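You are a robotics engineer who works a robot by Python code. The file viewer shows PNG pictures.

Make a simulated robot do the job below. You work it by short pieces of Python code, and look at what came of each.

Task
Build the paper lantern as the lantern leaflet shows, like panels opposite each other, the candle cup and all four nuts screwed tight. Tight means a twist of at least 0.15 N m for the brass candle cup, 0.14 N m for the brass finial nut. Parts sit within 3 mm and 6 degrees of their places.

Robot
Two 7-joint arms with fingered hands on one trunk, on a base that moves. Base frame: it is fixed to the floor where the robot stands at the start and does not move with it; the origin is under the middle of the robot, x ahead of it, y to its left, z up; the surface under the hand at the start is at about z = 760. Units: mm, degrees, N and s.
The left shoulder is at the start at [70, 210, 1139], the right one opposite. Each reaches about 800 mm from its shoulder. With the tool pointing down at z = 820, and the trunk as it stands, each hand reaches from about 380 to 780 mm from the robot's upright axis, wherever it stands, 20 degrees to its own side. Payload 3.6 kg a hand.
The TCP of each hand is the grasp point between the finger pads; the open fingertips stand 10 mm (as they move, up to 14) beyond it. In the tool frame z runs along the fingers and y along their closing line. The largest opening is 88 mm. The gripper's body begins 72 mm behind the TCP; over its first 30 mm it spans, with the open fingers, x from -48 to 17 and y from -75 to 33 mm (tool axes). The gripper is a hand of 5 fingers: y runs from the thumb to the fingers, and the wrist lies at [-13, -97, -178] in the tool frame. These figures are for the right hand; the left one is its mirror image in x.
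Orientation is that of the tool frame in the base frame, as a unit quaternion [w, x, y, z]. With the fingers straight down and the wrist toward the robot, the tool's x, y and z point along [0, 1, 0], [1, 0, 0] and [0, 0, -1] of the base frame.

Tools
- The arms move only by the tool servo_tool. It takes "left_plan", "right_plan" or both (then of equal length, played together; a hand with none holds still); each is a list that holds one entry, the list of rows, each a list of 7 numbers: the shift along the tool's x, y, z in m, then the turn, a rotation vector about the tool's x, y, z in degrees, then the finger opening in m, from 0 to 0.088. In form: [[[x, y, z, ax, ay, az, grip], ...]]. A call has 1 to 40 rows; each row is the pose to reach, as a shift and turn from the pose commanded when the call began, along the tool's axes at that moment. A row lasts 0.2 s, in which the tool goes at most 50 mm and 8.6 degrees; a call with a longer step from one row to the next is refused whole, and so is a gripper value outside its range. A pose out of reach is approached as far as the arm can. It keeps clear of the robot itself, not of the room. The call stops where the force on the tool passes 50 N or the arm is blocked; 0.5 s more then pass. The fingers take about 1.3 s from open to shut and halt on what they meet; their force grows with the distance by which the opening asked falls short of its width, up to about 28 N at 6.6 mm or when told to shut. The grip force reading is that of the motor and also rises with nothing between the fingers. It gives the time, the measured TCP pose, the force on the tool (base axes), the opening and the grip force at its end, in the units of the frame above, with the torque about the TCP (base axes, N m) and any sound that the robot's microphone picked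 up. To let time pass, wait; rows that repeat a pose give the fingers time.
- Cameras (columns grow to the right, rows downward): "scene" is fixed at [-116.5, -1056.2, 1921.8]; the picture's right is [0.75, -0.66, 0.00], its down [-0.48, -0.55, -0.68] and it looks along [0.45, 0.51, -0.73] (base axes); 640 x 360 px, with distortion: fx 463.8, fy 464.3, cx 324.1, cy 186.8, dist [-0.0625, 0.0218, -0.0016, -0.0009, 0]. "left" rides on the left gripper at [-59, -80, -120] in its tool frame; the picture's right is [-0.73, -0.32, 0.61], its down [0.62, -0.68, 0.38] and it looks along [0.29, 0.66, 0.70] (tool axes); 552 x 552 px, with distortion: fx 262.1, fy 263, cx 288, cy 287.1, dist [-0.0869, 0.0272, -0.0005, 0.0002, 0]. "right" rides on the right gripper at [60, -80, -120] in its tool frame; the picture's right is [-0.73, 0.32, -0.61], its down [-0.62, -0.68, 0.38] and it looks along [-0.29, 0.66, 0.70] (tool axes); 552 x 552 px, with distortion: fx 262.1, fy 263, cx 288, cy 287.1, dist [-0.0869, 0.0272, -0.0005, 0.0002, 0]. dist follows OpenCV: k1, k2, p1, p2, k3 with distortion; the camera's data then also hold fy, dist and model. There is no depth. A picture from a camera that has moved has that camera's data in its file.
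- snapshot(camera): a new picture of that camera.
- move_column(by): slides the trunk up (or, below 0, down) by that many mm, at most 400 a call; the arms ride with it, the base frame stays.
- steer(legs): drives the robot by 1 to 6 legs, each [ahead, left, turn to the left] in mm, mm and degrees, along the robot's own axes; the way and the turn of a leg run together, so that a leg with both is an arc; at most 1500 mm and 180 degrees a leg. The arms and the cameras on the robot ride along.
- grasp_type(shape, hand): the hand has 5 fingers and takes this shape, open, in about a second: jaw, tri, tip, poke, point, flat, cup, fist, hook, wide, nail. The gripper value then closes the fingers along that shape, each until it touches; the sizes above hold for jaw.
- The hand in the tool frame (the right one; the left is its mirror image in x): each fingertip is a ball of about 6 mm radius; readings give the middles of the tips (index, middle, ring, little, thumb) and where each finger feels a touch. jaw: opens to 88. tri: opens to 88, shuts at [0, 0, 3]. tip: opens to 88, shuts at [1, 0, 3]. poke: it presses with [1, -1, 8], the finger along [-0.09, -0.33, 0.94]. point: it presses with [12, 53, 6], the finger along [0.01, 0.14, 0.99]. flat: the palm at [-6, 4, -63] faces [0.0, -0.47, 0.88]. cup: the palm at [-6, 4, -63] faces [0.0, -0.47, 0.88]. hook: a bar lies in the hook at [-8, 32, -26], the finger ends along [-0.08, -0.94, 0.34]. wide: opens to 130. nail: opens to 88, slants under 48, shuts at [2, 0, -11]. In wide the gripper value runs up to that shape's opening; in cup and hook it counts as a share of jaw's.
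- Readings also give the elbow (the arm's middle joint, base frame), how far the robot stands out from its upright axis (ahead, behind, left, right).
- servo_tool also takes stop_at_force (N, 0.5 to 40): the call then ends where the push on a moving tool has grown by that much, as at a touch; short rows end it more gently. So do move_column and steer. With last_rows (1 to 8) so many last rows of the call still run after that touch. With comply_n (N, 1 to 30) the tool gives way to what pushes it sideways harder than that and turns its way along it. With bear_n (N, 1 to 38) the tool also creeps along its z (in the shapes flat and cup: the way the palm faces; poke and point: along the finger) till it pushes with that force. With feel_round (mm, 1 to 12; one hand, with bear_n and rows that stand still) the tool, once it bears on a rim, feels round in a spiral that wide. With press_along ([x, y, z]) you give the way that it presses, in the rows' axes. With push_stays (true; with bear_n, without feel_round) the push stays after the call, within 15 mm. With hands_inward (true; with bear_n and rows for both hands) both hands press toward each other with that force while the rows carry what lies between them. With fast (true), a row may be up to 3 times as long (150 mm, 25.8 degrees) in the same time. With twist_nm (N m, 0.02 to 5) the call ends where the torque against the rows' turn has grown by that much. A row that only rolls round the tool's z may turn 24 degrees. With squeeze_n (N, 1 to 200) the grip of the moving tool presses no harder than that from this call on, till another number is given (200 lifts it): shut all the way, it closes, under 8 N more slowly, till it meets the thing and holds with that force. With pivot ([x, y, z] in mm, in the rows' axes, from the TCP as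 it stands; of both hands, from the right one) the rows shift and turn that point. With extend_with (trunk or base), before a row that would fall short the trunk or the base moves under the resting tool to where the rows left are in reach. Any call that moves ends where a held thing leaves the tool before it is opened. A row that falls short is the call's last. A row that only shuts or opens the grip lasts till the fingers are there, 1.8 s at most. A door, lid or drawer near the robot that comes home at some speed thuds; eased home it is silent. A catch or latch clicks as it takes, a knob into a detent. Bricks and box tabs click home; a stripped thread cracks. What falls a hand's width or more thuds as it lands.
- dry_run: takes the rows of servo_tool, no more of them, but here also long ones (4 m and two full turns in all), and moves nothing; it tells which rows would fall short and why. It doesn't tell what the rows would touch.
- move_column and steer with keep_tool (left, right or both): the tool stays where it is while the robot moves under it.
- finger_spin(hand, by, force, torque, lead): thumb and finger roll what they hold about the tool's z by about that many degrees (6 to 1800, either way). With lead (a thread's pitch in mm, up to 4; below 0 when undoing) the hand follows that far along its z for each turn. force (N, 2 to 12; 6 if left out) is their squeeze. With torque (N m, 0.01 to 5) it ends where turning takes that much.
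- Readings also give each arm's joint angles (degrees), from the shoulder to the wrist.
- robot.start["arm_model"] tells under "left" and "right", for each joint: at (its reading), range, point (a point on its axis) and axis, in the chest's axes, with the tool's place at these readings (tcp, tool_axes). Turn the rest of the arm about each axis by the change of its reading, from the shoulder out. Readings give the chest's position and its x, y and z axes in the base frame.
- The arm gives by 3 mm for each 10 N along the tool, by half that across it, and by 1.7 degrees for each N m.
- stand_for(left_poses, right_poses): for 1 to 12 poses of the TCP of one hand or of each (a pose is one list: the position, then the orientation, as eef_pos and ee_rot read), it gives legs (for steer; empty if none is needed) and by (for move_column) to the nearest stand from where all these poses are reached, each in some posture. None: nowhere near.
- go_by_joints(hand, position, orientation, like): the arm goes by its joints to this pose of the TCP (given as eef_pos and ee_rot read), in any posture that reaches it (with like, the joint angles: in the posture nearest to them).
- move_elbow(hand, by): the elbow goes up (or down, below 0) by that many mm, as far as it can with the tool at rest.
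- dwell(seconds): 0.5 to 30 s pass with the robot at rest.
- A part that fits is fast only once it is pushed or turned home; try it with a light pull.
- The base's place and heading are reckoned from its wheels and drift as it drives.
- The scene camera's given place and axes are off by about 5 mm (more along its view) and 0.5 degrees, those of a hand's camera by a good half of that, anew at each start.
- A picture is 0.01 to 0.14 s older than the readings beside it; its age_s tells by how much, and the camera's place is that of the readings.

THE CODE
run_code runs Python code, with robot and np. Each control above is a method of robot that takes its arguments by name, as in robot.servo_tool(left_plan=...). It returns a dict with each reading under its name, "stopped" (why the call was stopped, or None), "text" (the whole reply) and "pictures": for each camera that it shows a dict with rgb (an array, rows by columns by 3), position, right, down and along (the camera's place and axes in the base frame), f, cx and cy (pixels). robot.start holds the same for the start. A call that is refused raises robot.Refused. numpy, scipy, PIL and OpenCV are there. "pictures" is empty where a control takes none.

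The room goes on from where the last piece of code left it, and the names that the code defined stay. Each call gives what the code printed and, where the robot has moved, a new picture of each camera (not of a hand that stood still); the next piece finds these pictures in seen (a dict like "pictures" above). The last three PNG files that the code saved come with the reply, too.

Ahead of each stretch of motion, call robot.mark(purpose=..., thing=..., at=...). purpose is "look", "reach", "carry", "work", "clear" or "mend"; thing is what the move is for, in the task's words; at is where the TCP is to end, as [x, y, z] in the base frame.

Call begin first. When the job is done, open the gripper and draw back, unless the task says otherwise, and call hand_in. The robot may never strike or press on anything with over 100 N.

Request:
begin()

```text
The code runs in /workdir/runs/start0.
time_s: 0.0
left_eef_pos: [533.1, -92.9, 1196.5]
left_ee_rot: [-0.002, 0.707, 0.708, 0.001]
left_wrist_force: [0.3, -0.4, -0.3]
left_moment: [-0.01, 0.02, 0.02]
left_width: 87.5
left_gripper_force: 0.1
left_shape: jaw
left_fingertips: [[-5.0, 48.9, 1.3], [9.1, 49.6, 3.6], [23.4, 49.9, 0.6], [36.1, 48.1, -16.0], [0.3, -50.0, 0.8]]
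left_joint angles: [130.5, 0.3, -101.0, 71.2, -83.2, 80.8, -109.8]
left_elbow: [307.8, 183.5, 1336.0]
right_eef_pos: [364.8, -436.5, 1006.4]
right_ee_rot: [-0.001, 0.707, 0.707, 0.0]
right_wrist_force: [0.6, 0.4, 0.5]
right_moment: [0.0, 0.03, 0.01]
right_width: 87.4
right_gripper_force: 0.2
right_shape: jaw
right_fingertips: [[5.4, 48.6, 1.8], [-9.3, 49.6, 3.6], [-22.7, 49.8, 0.1], [-36.5, 47.7, -16.6], [0.0, -50.0, 0.6]]
right_joint angles: [-43.1, 65.8, 65.9, 128.9, 77.3, -81.0, 16.6]
right_elbow: [9.9, -500.8, 1057.5]
trunk travel left (down, up): [-675.0, 265.0]
robot x, y, heading: [0.5, -3.2, 0.0]
stands out: [596.0, 267.0, 267.0, 568.0]
chest position: [1.8, -2.3, 1139.3]
chest axes: [[1.0, 0.0, -0.0019], [0.0, 1.0, 0.0019], [0.0019, -0.0019, 1.0]]
at 0 s; pictures: scene, right, left
```

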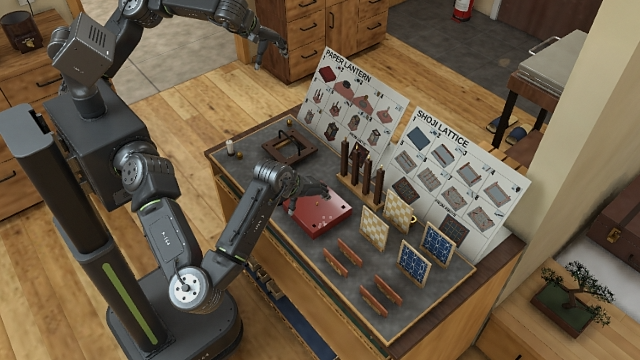

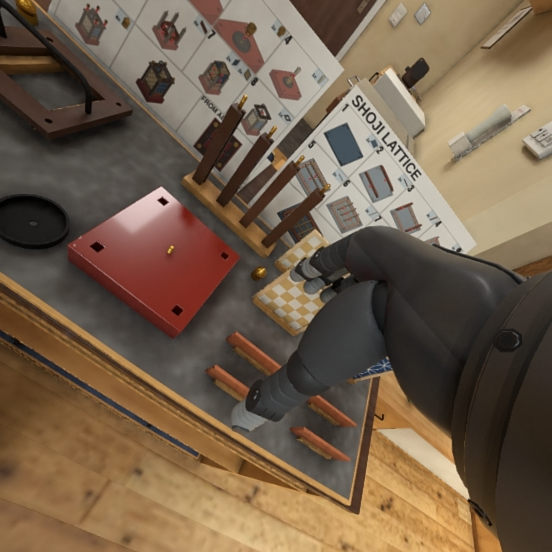

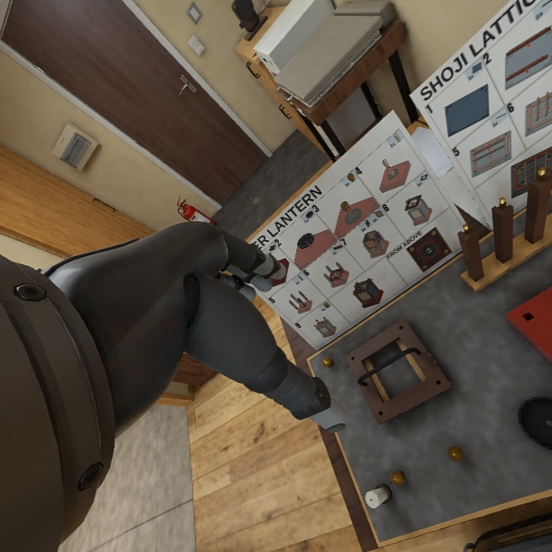

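```python
from PIL import Image
import cv2, json
P=robot.start['pictures']
for k,v in P.items():
    print(k,{a:(b if a!='rgb' else b.shape) for a,b in v.items()})
print({k:v for k,v in robot.start.items() if k not in('pictures','text')})
def crop(img,x0,y0,x1,y1,s,name):
    im=Image.fromarray(img[y0:y1,x0:x1]).resize((int((x1-x0)*s),int((y1-y0)*s)),Image.LANCZOS); im.save(name)
crop(P['scene']['rgb'],190,40,540,360,4,'a.png')
crop(P['left']['rgb'],240,100,500,360,5,'b.png')
crop(P['right']['rgb'],0,0,400,400,3.5,'c.png')
```

```text
scene {'position': array([ -116.5, -1056.2,  1921.8]), 'right': array([ 0.7522, -0.659 ,  0.    ]), 'down': array([-0.4832, -0.5515, -0.68  ]), 'along': array([ 0.4481,  0.5114, -0.7332]), 'f': 463.8, 'cx': 324.1, 'cy': 186.8, 'fy': 464.3, 'dist': array([-0.0625,  0.0218, -0.0016, -0.0009,  0.    ]), 'model': 'radial', 'age_s': 0.04, 'rgb': (360, 640, 3)}
right {'position': array([ 286.4, -376. , 1126.5]), 'right': array([ 0.3236, -0.7256,  0.6073]), 'down': array([-0.6804, -0.6245, -0.3836]), 'along': array([ 0.6576, -0.2891, -0.6957]), 'f': 262.1, 'cx': 288.0, 'cy': 287.1, 'fy': 263.0, 'dist': array([-0.0869,  0.0272, -0.0005,  0.0002,  0.    ]), 'model': 'radial', 'age_s': 0.046, 'rgb': (552, 552, 3)}
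left {'position': array([ 453.8, -151.6, 1316.9]), 'right': array([-0.3232, -0.7249, -0.6083]), 'down': array([-0.6829,  0.6237, -0.3804]), 'along': array([ 0.6551,  0.2925, -0.6966]), 'f': 262.1, 'cx': 288.0, 'cy': 287.1, 'fy': 263.0, 'dist': array([-0.0869,  0.0272, -0.0005,  0.0002,  0.    ]), 'model': 'radial', 'age_s': 0.046, 'rgb': (552, 552, 3)}
{'stopped': None, 'time_s': 0.0, 'left_eef_pos': [533.1, -92.9, 1196.5], 'left_ee_rot': [-0.002, 0.707, 0.708, 0.001], 'left_wrist_force': [0.3, -0.4, -0.3], 'left_moment': [-0.01, 0.02, 0.02], 'left_width': 87.5, 'left_gripper_force': 0.1, 'left_shape': 'jaw', 'left_fingertips': [[-5.0, 48.9, 1.3], [9.1, 49.6, 3.6], [23.4, 49.9, 0.6], [36.1, 48.1, -16.0], [0.3, -50.0, 0.8]], 'left_joint angles': [130.5, 0.3, -101.0, 71.2, -83.2, 80.8, -109.8], 'left_elbow': [307.8, 183.5, 1336.0], 'right_eef_pos': [364.8, -436.5, 1006.4], 'right_ee_rot': [-0.001, 0.707, 0.707, 0.0], 'right_wrist_force': [0.6, 0.4, 0.5], 'right_moment': [0.0, 0.03, 0.01], 'right_width': 87.4, 'right_gripper_force': 0.2, 'right_shape': 'jaw', 'right_fingertips': [[5.4, 48.6, 1.8], [-9.3, 49.6, 3.6], [-22.7, 49.8, 0.1], [-36.5, 47.7, -16.6], [0.0, -50.0, 0.6]], 'right_joint angles': [-43.1, 65.8, 65.9, 128.9, 77.3, -81.0, 16.6], 'right_elbow': [9.9, -500.8, 1057.5], 'trunk travel left (down, up)': [-675.0, 265.0], 'robot x, y, heading': [0.5, -3.2, 0.0], 'stands out': [596.0, 267.0, 267.0, 568.0], 'chest position': [1.8, -2.3, 1139.3], 'chest axes': [[1.0, 0.0, -0.0019], [0.0, 1.0, 0.0019], [0.0019, -0.0019, 1.0]], 'arm_model': {'left': {'at': [130.47, 0.27, -100.96, 71.23, -83.16, 80.78, -109.84], 'range': [[-66.0, 170.0], [-23.0, 147.0], [-147.0, 147.0], [2.0, 144.0], [-164.0, 164.0], [-81.0, 81.0], [-172.0, 172.0]], 'point': [[67.8, 144.5, 0.0], [67.8, 212.5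, -0.1], [137.7, 213.0, 59.7], [304.5, 185.7, 195.4], [358.2, 108.6, 221.8], [430.5, -75.2, 237.1], [463.7, -75.2, 193.3]], 'axis': [[0.0, -1.0, 0.0019], [-0.6505, 0.0014, 0.7595], [-0.7595, -0.006, -0.6505], [0.638, 0.1886, -0.7466], [-0.3648, 0.9279, -0.0773], [0.7493, 0.3418, 0.5672], [-0.604, 0.0015, 0.797]], 'slides': [False, False, False, False, False, False, False], 'tcp': [527.9, -88.1, 59.6], 'tool_axes': [[-0.0012, 1.0, -0.0028], [1.0, 0.0012, 0.0027], [0.0027, -0.0028, -1.0]]}, 'right': {'at': [-43.06, 65.84, 65.94, 128.91, 77.26, -80.98, 16.58], 'range': [[-66.0, 170.0], [-23.0, 147.0], [-147.0, 147.0], [2.0, 144.0], [-164.0, 164.0], [-81.0, 81.0], [-172.0, 172.0]], 'point': [[67.8, -140.2, 0.5], [67.8, -208.1, 0.7], [42.1, -292.1, -26.7], [7.5, -499.1, -81.0], [96.1, -500.2, -40.1], [264.2, -444.1, 48.2], [297.5, -444.3, 4.4]], 'axis': [[0.0, -1.0, 0.0019], [-0.732, 0.0013, 0.6813], [-0.2789, -0.9129, -0.2979], [-0.415, -0.1652, 0.8947], [0.8491, 0.283, 0.4461], [0.2273, -0.958, 0.1751], [0.6041, -0.0023, -0.7969]], 'slides': [False, False, False, False, False, False, False], 'tcp': [361.6, -432.1, -129.4], 'tool_axes': [[0.0001, 1.0, -0.0029], [1.0, 0.0, 0.0029], [0.0029, -0.0029, -1.0]]}}}
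at 0 s; pictures: a.png, b.png, c.png
```

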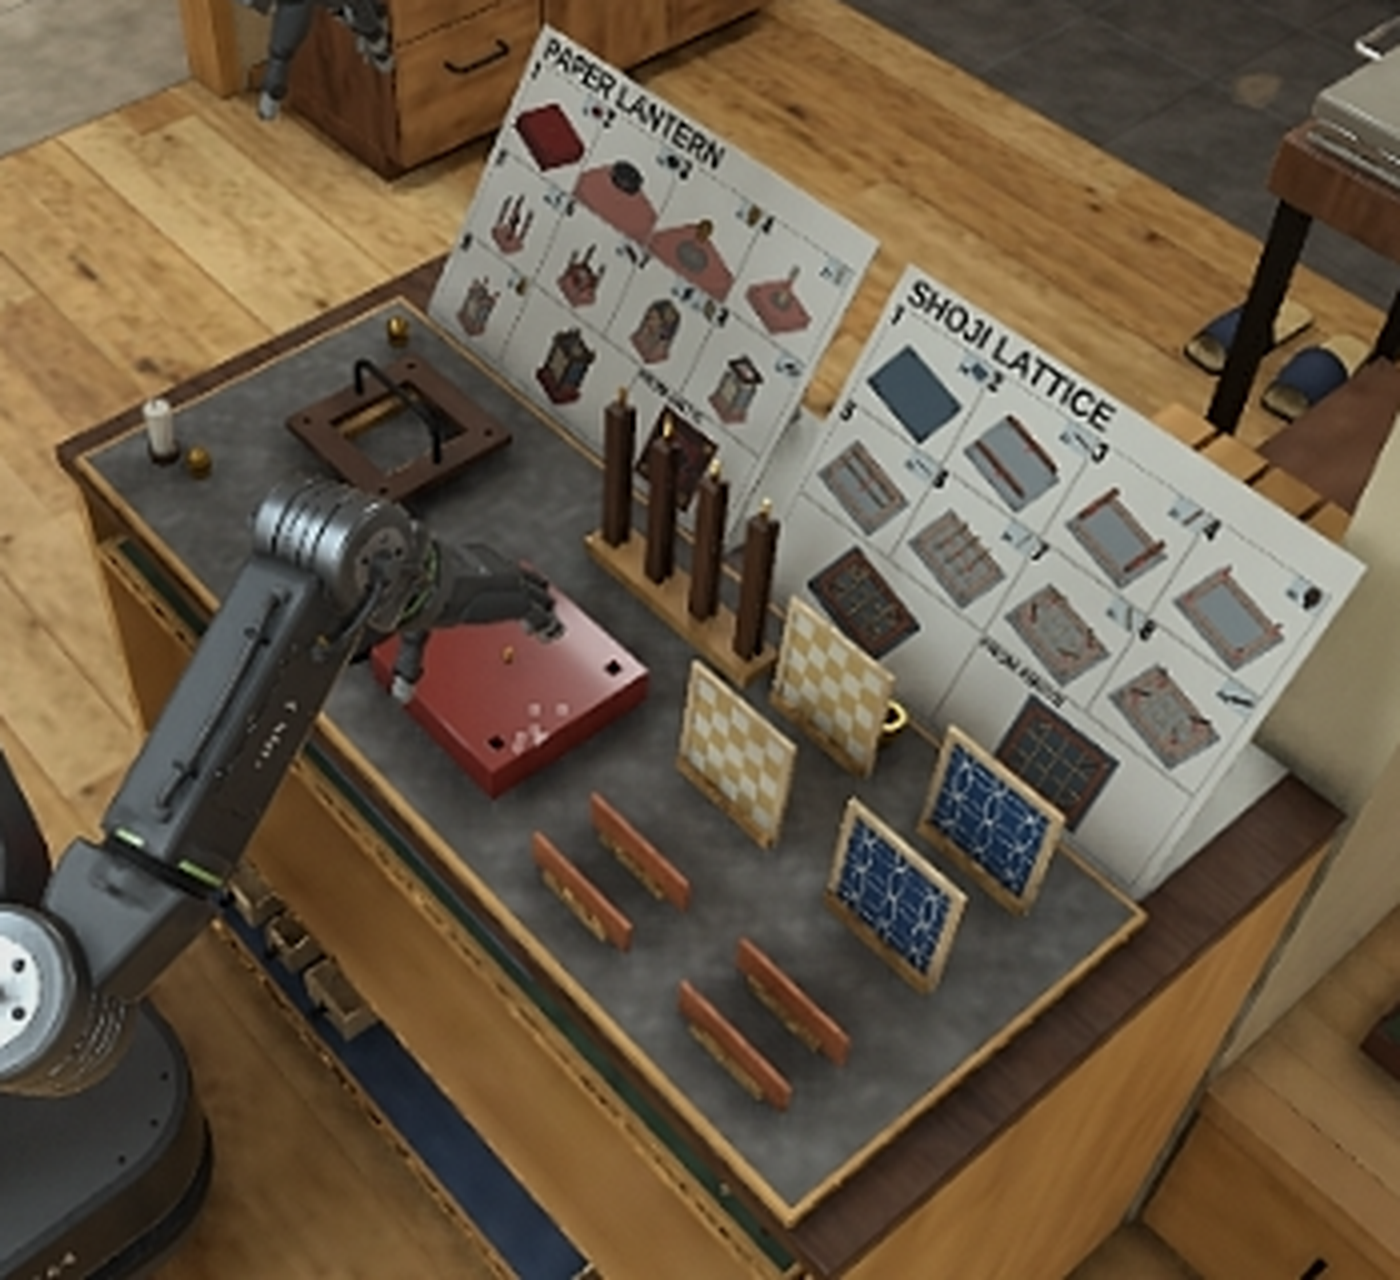

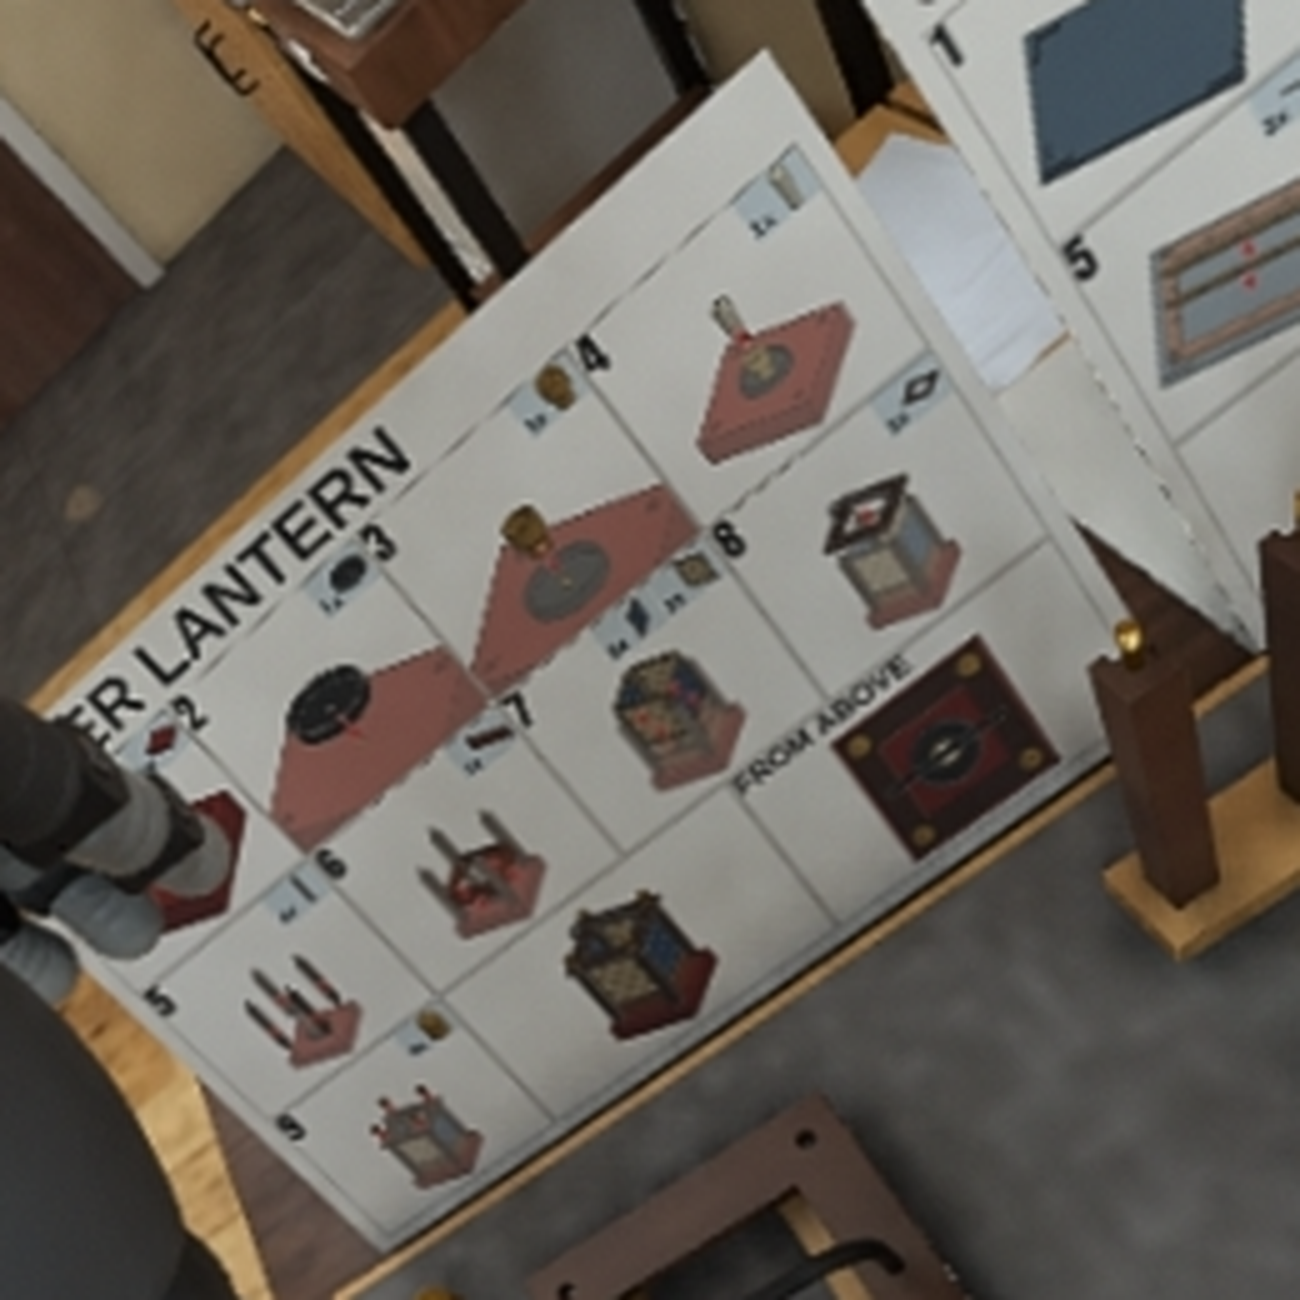

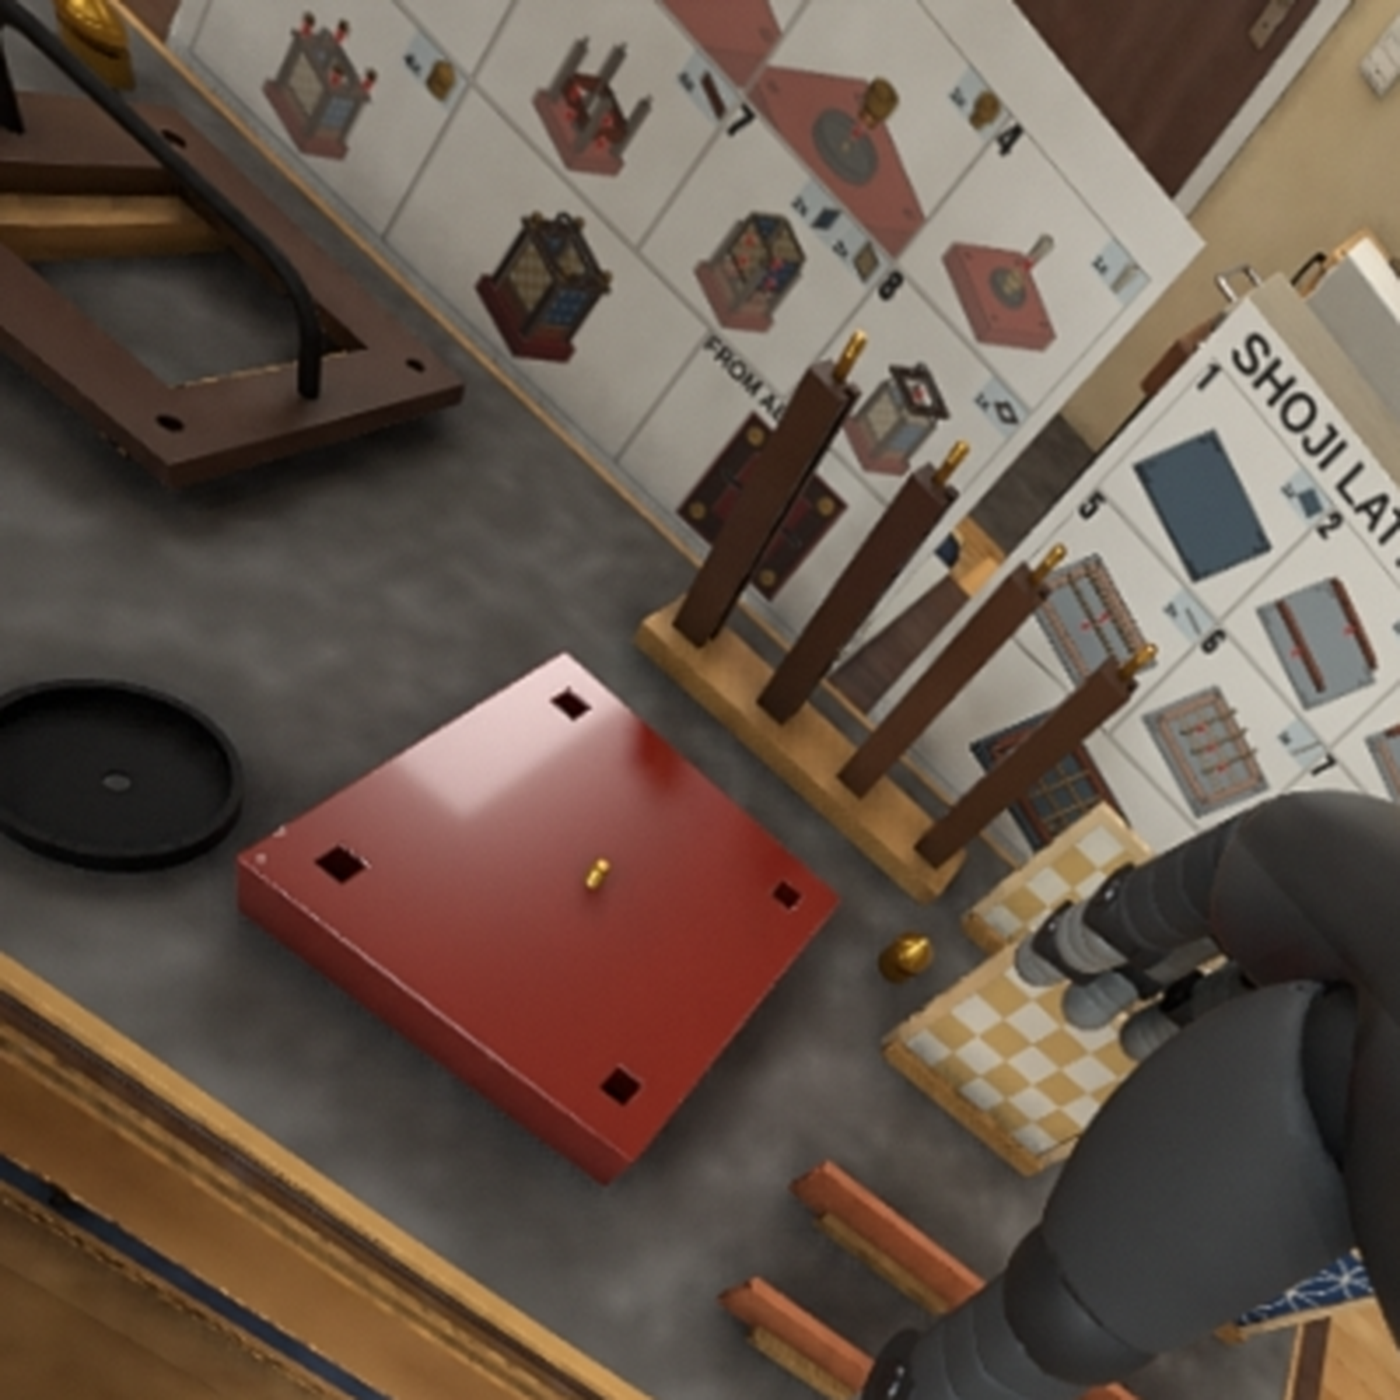

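```python
from scipy.spatial.transform import Rotation as Rot
from scipy.optimize import least_squares
np.set_printoptions(precision=2,suppress=True,linewidth=160)
def K(c): return np.array([[c['f'],0,c['cx']],[0,c['fy'],c['cy']],[0,0,1.]])
def Rc(c):
    R=np.array([c['right'],c['down'],c['along']],float)
    u,s,vt=np.linalg.svd(R); return u@vt
def proj(c,X):
    X=np.asarray(X,float); sh=X.shape[:-1]
    x=(X.reshape(-1,3)-c['position'])@Rc(c).T
    z=np.maximum(x[:,2],1e-3)
    a=x[:,0]/z;b=x[:,1]/z; r2=a*a+b*b
    k1,k2,p1,p2,k3=c['dist']
    d=1+k1*r2+k2*r2*r2+k3*r2**3
    aa=a*d+2*p1*a*b+p2*(r2+2*a*a); bb=b*d+p1*(r2+2*b*b)+2*p2*a*b
    return np.stack([aa*c['f']+c['cx'],bb*c['fy']+c['cy']],-1).reshape(sh+(2,))
def ray(c,uv):
    p=cv2.undistortPointsIter(np.array(uv,float).reshape(-1,1,2),K(c),np.array(c['dist'],float),None,None,(3,50,1e-9)).reshape(-1,2)
    d=np.c_[p,np.ones(len(p))]@Rc(c); d/=np.linalg.norm(d,axis=1)[:,None]
    return d[0] if np.ndim(uv)==1 else d
def onz(c,uv,z):
    d=ray(c,uv); o=np.array(c['position'])
    if d.ndim==1: return o+d*(z-o[2])/d[2]
    return o+d*((z-o[2])/d[:,2])[:,None]
def tri(obs):
    A=np.zeros((3,3));b=np.zeros(3)
    for c,uv in obs:
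        d=ray(c,uv);M=np.eye(3)-np.outer(d,d);A+=M;b+=M@c['position']
    X=np.linalg.solve(A,b)
    return X,[np.round(proj(c,X)-np.array(uv),1) for c,uv in obs]
def plane(c,o,ex,ey,w,h,s,interp=cv2.INTER_CUBIC):
    u,v=np.meshgrid((np.arange(int(w*s))+.5)/s,(np.arange(int(h*s))+.5)/s)
    X=np.array(o)+u[...,None]*np.array(ex)+v[...,None]*np.array(ey)
    uv=proj(c,X).astype(np.float32)
    return cv2.remap(c['rgb'],uv[...,0],uv[...,1],interp)
def top(c,x0,x1,y0,y1,z,s,name=None,grid=50,gain=1):
    # up = +x, left = +y
    im=plane(c,[x1,y1,z],[0,-1,0],[-1,0,0],y1-y0,x1-x0,s)
    if gain!=1: im=(255*(im/255.)**(1/gain)).astype(np.uint8)
    im=np.ascontiguousarray(im)
    if grid:
        ov=im.copy()
        for x in np.arange(np.ceil(x0/grid)*grid,x1,grid):
            r=int((x1-x)*s);cv2.line(ov,(0,r),(im.shape[1],r),(0,255,255),1);cv2.putText(im,str(int(x)),(2,r-2),0,.45,(0,255,255),1)
        for y in np.arange(np.ceil(y0/grid)*grid,y1,grid):
            r=int((y1-y)*s);cv2.line(ov,(r,0),(r,im.shape[0]),(0,255,255),1);cv2.putText(im,str(int(y)),(r+2,12),0,.45,(0,255,255),1)
        im=cv2.addWeighted(im,.75,ov,.25,0)
    if name: Image.fromarray(im).save(name)
    return im
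def snap(cam,n=1):
    ims=[]
    for i in range(n):
        p=robot.snapshot(camera=cam)['pictures'][cam]; ims.append(p['rgb'].astype(float))
    p=dict(p); p['rgb']=np.clip(np.mean(ims,0)+.5,0,255).astype(np.uint8); p['std']=np.std(ims,0).mean()
    return p
S0={k:snap(k,4) for k in ('scene','left','right')}
print([S0[k]['std'] for k in S0])
top(S0['scene'],250,850,-800,300,760,1.3,'a.png')
top(S0['left'],250,850,-800,300,760,1.3,'b.png')
top(S0['right'],250,850,-800,300,760,1.3,'c.png')
```

```text
[np.float64(0.6027689305708512), np.float64(2.8860129698272727), np.float64(1.2787038428866104)]
at 0 s; pictures: a.png, b.png, c.png
```

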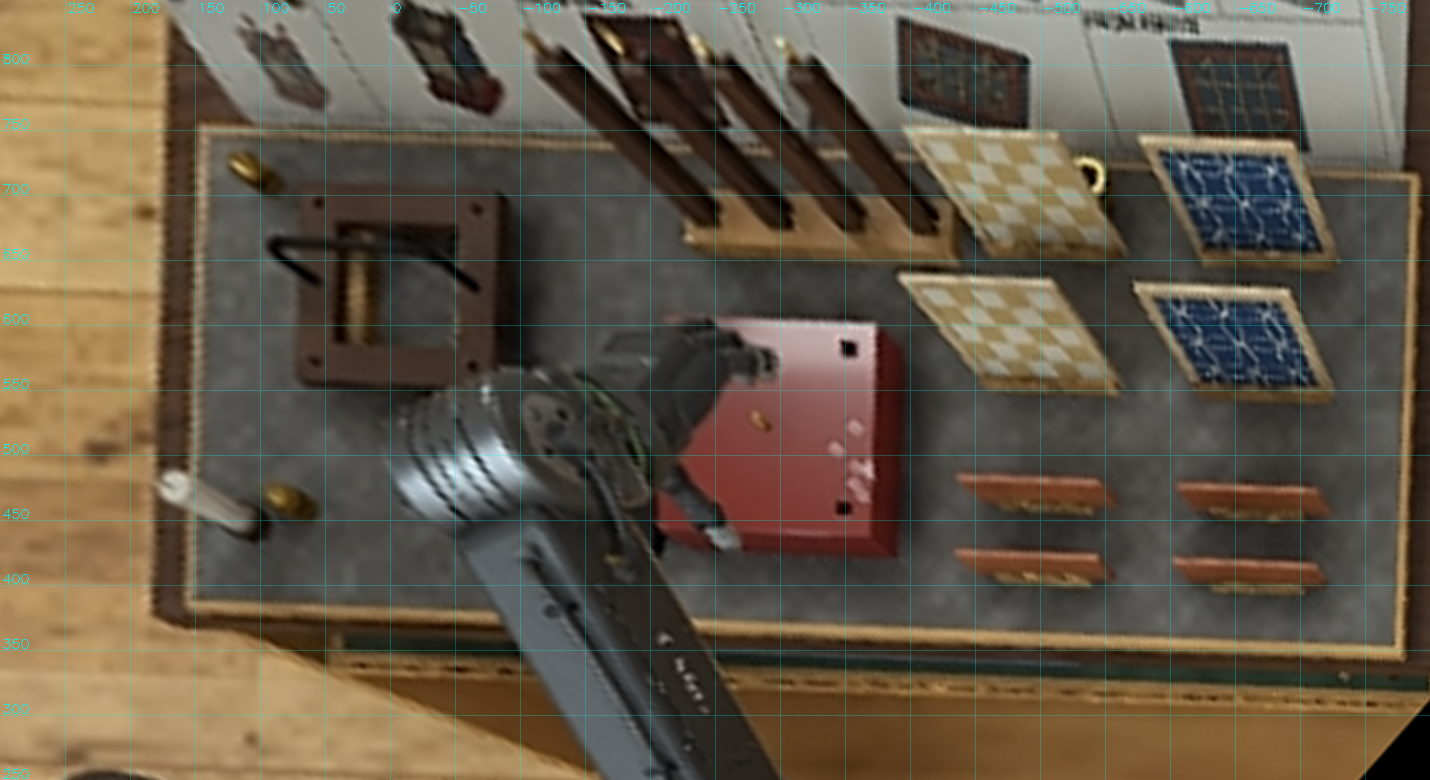

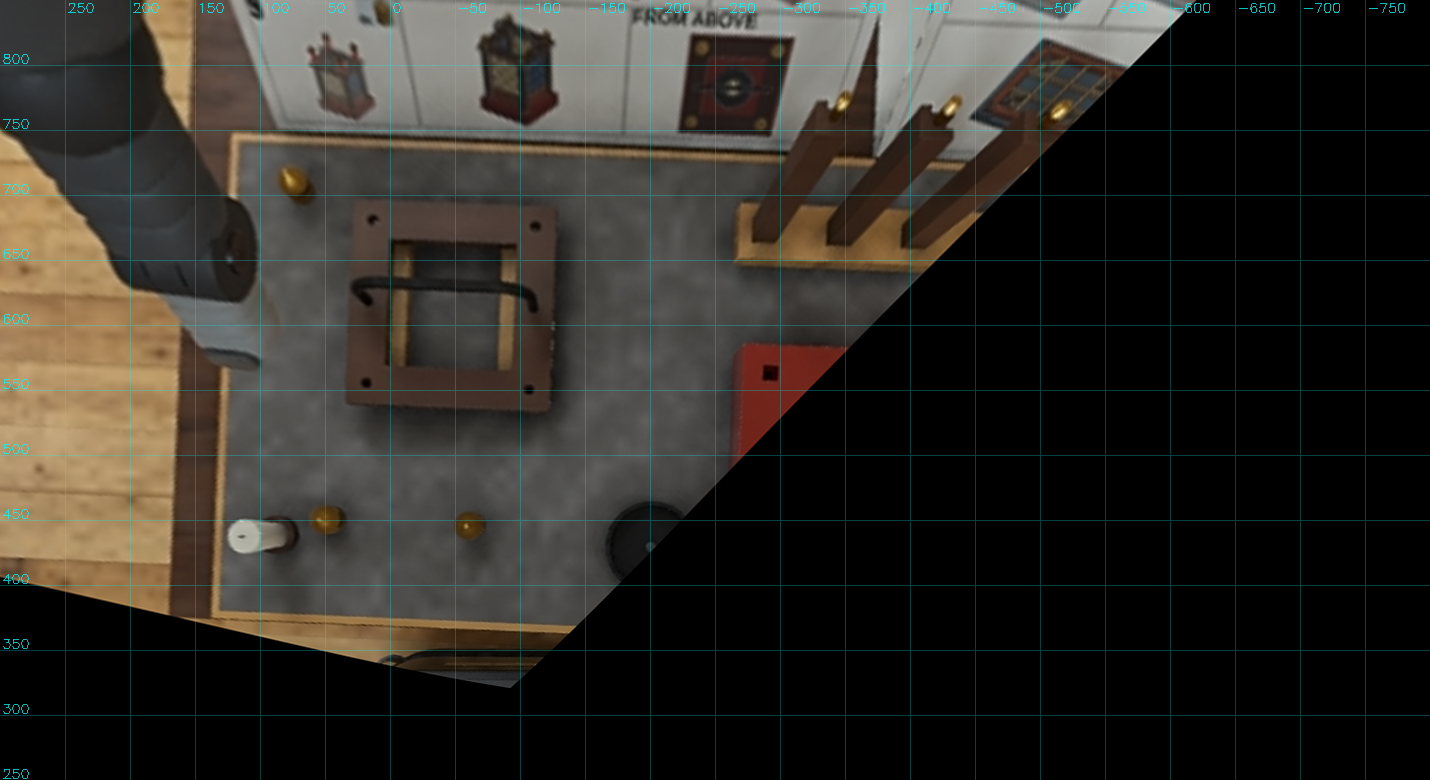

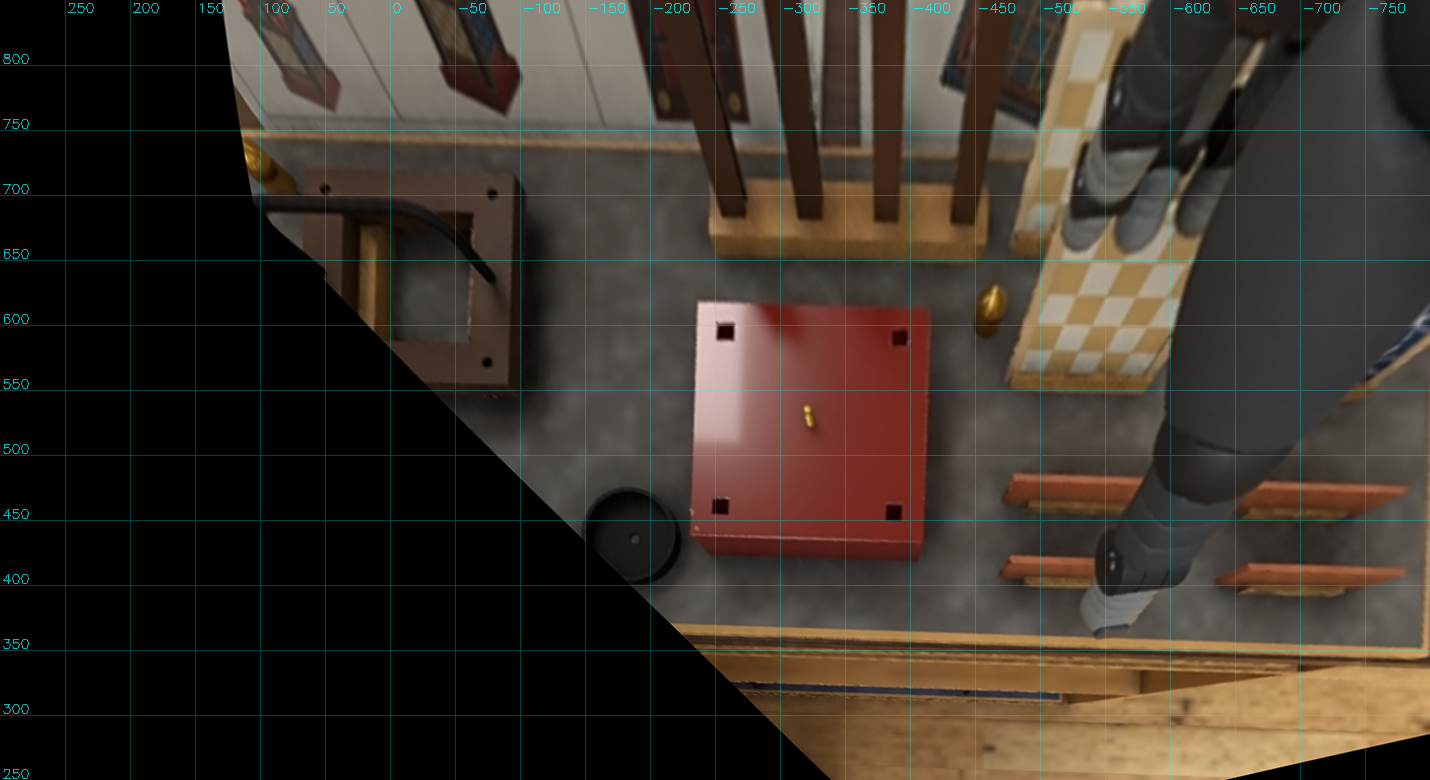

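```python
def T0(cam,col,row): 
    return (S0[cam],proj(S0[cam],[850-row/1.3,300-col/1.3,760]))
for n,o in dict(dish=[('left',651,547),('right',635,539)],hFL=[('left',770,373),('right',725,331)],hFR=[('scene',849,348),('right',899,337)],hNR=[('scene',843,508),('right',894,512)],
  lFL=[('left',373,219),('right',325,189),('scene',318,203)],lFR=[('left',535,226),('right',492,193),('scene',477,209)],lNR=[('left',529,390),('right',487,362)],
  stud1=[('left',845,96),('scene',530,36)],candle=[('left',243,537),('scene',173,486)],trayFL=[('left',233,135),('scene',201,126)],trayNL=[('left',212,617),('scene',185,611)]).items():
    print(n,*tri([T0(*a) for a in o]))
# leaflet corners
L=S0['left'];R=S0['right'];Sc=S0['scene']
tr=tri([(L,(240+767/5,100+48/5)),(R,(1205/3.5,243/3.5)),(Sc,(190+880/4,40+243/4))]);print(tr)
bl=tri([(L,(240+380/5,100+1252/5)),(R,(170/3.5,45/3.5)),(Sc,(190+425/4,40+312/4))]);print(bl)
```

```text
dish [ 429.04 -198.43  778.06] [array([0.2, 1. ]), array([ 1.4, -0. ])]
hFL [ 550.82 -276.75  815.06] [array([-0.2,  1.4]), array([1.6, 0. ])]
hFR [ 546.   -388.67  816.81] [array([-0.2,  0.6]), array([ 0.5, -1.2])]
hNR [ 428.41 -385.77  821.08] [array([-0.1,  0.1]), array([ 0.3, -0.3])]
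lFL [659.53   2.81 806.  ] [array([-0.6,  2.2]), array([ 0.4, -4.2]), array([1. , 1.4])]
lFR [ 654.57 -112.78  807.19] [array([-0.1,  1.8]), array([ 0.9, -2.9]), array([0.6, 1.1])]
lNR [ 541.53 -109.02  800.57] [array([-0. ,  1.1]), array([1.9, 0.4])]
stud1 [ 656.   -276.22  966.6 ] [array([0.2, 0.3]), array([ 0.1, -0.1])]
candle [436.69  77.52 841.3 ] [array([-0.8,  2.7]), array([1.1, 0.3])]
trayFL [721.38  99.36 804.41] [array([0.1, 0.6]), array([ 0.3, -0.2])]
trayNL [374.34 132.04 778.74] [array([-1.2,  3.8]), array([1.4, 0.6])]
(array([ 873.66, -337.86, 1030.72]), [array([-2. ,  1.5]), array([ 2.3, -0.6]), array([-0.3,  1.1])])
(array([741.4 ,  83.54, 774.38]), [array([-0.7,  1.1]), array([-0.4, -3.8]), array([0.7, 1.4])])
at 0 s; pictures: none, as the robot has not moved
```

```python
th=np.radians(-1.9); ex=np.array([np.sin(th),-np.cos(th),0])
TR=np.array([873.66,-337.86,1030.72]);BL=np.array([741.4,83.54,774.38])
d=TR-BL; w=d@ex; up=d-w*ex; h=np.linalg.norm(up); up/=h; print(w,h,up)
S0={k:snap(k,10) for k in ('scene','left','right')}
for k,n in zip(('scene','left','right'),'abc'):
    Image.fromarray(plane(S0[k],TR-w*ex-10*ex+5*up,ex,-up,w+20,h+15,3.4,cv2.INTER_LANCZOS4)).save(n+'.png')
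```

```text
416.78321710419004 295.0806892026004 [ 0.5  -0.02  0.87]
at 0 s; pictures: a.png, b.png, c.png
```

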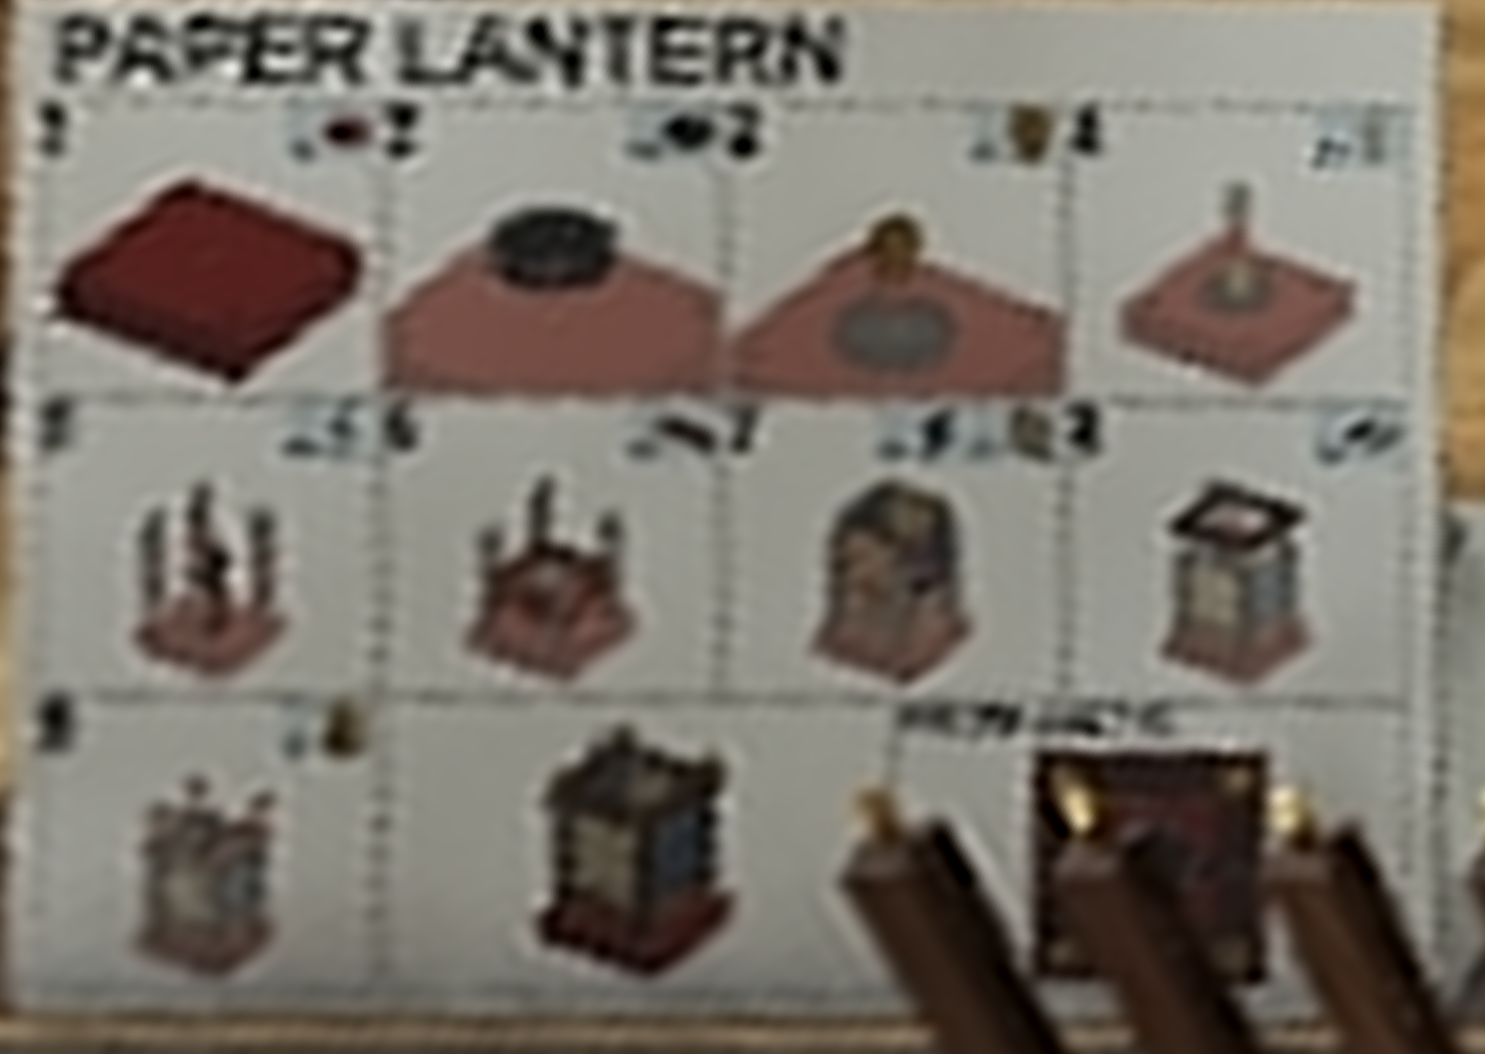

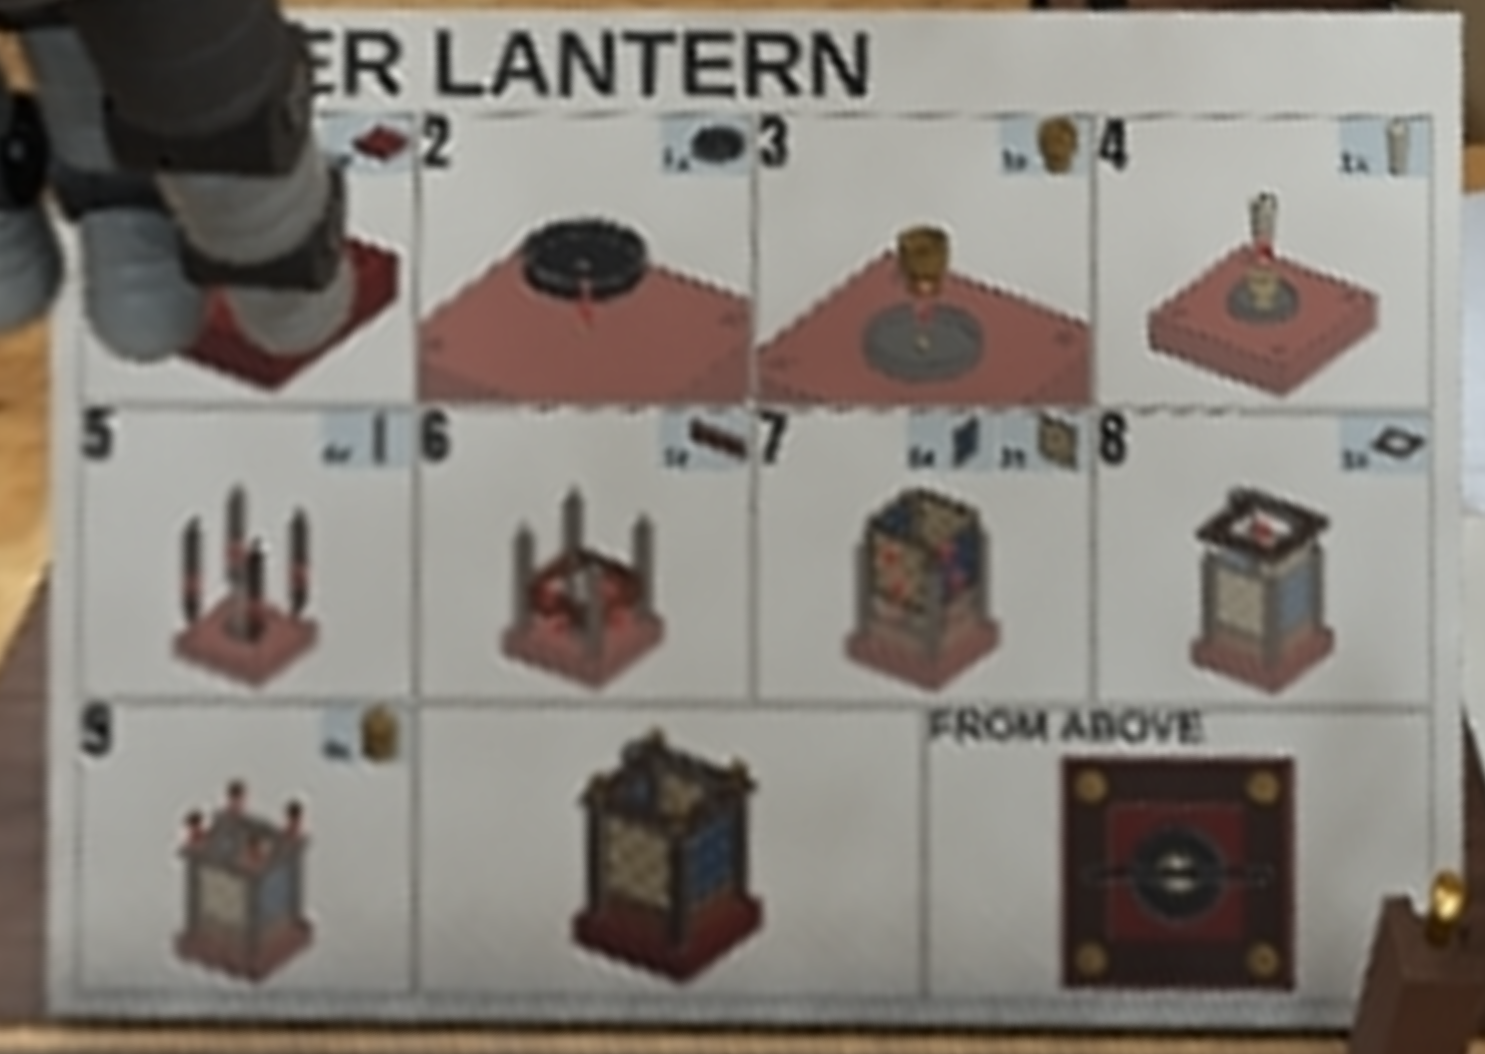

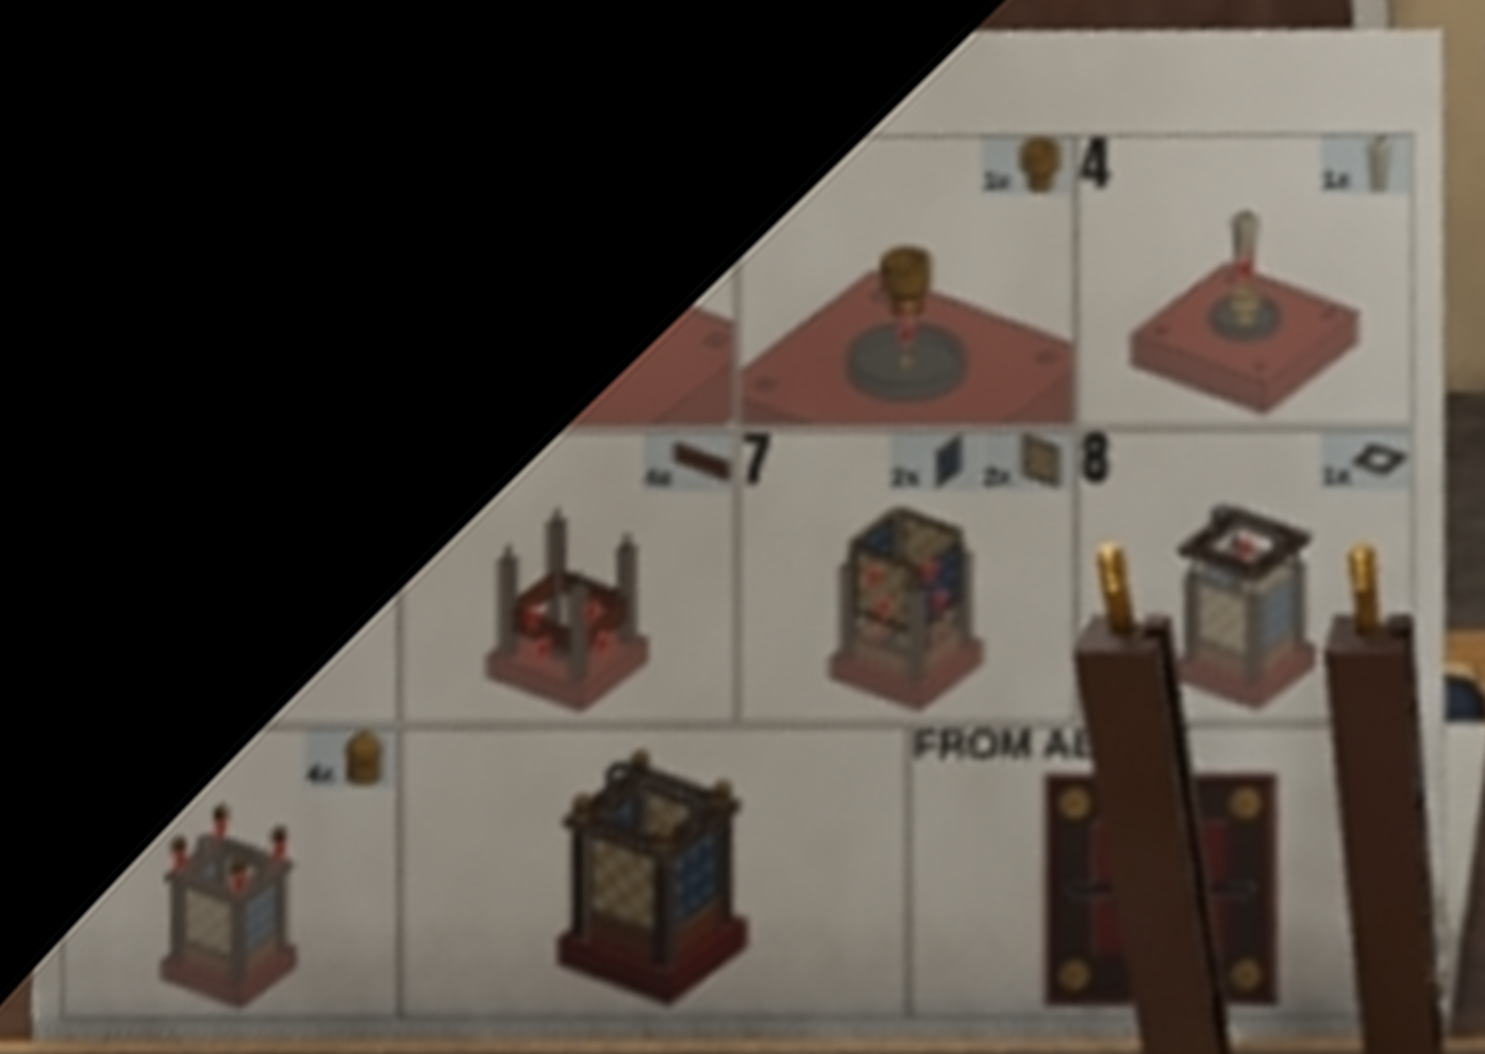

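```python
def zoom(c,x0,y0,x1,y1,s,name=None,gam=1.0,ticks=10,pts=None,lines=None):
    x0,y0,x1,y1=[int(round(v)) for v in (x0,y0,x1,y1)]
    u,v=np.meshgrid((np.arange(int((x1-x0)*s))+.5)/s+x0-.5,(np.arange(int((y1-y0)*s))+.5)/s+y0-.5)
    im=cv2.remap(c['rgb'],u.astype(np.float32),v.astype(np.float32),cv2.INTER_CUBIC)
    im=np.ascontiguousarray((255*(im/255.)**(1/gam)).astype(np.uint8))
    f=lambda p:(int(round(((p[0]-x0+.5)*s-.5)*16)),int(round(((p[1]-y0+.5)*s-.5)*16)))
    if ticks:
        for x in range(-(-x0//ticks)*ticks,x1,ticks):
            r=int((x-x0+.5)*s);cv2.line(im,(r,0),(r,8),(0,255,255),1);cv2.putText(im,str(x),(r-12,20),0,.4,(0,255,255),1)
        for y in range(-(-y0//ticks)*ticks,y1,ticks):
            r=int((y-y0+.5)*s);cv2.line(im,(0,r),(8,r),(0,255,255),1);cv2.putText(im,str(y),(10,r+4),0,.4,(0,255,255),1)
    if pts is not None:
        for p in np.reshape(pts,(-1,2)): cv2.circle(im,f(p),40,(0,255,0),1,cv2.LINE_AA,4)
    if lines is not None:
        for l in lines:
            for a,b in zip(l[:-1],l[1:]): cv2.line(im,f(a),f(b),(0,255,0),1,cv2.LINE_AA,4)
    if name: Image.fromarray(im).save(name)
    return im
zoom(S0['left'],450,160,552,300,9,'a.png',1.6)
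zoom(S0['right'],175,85,345,265,7,'b.png',1.6)
zoom(S0['scene'],190,0,390,240,6,'c.png',1.5)
```

```text
at 0 s; pictures: a.png, b.png, c.png
```

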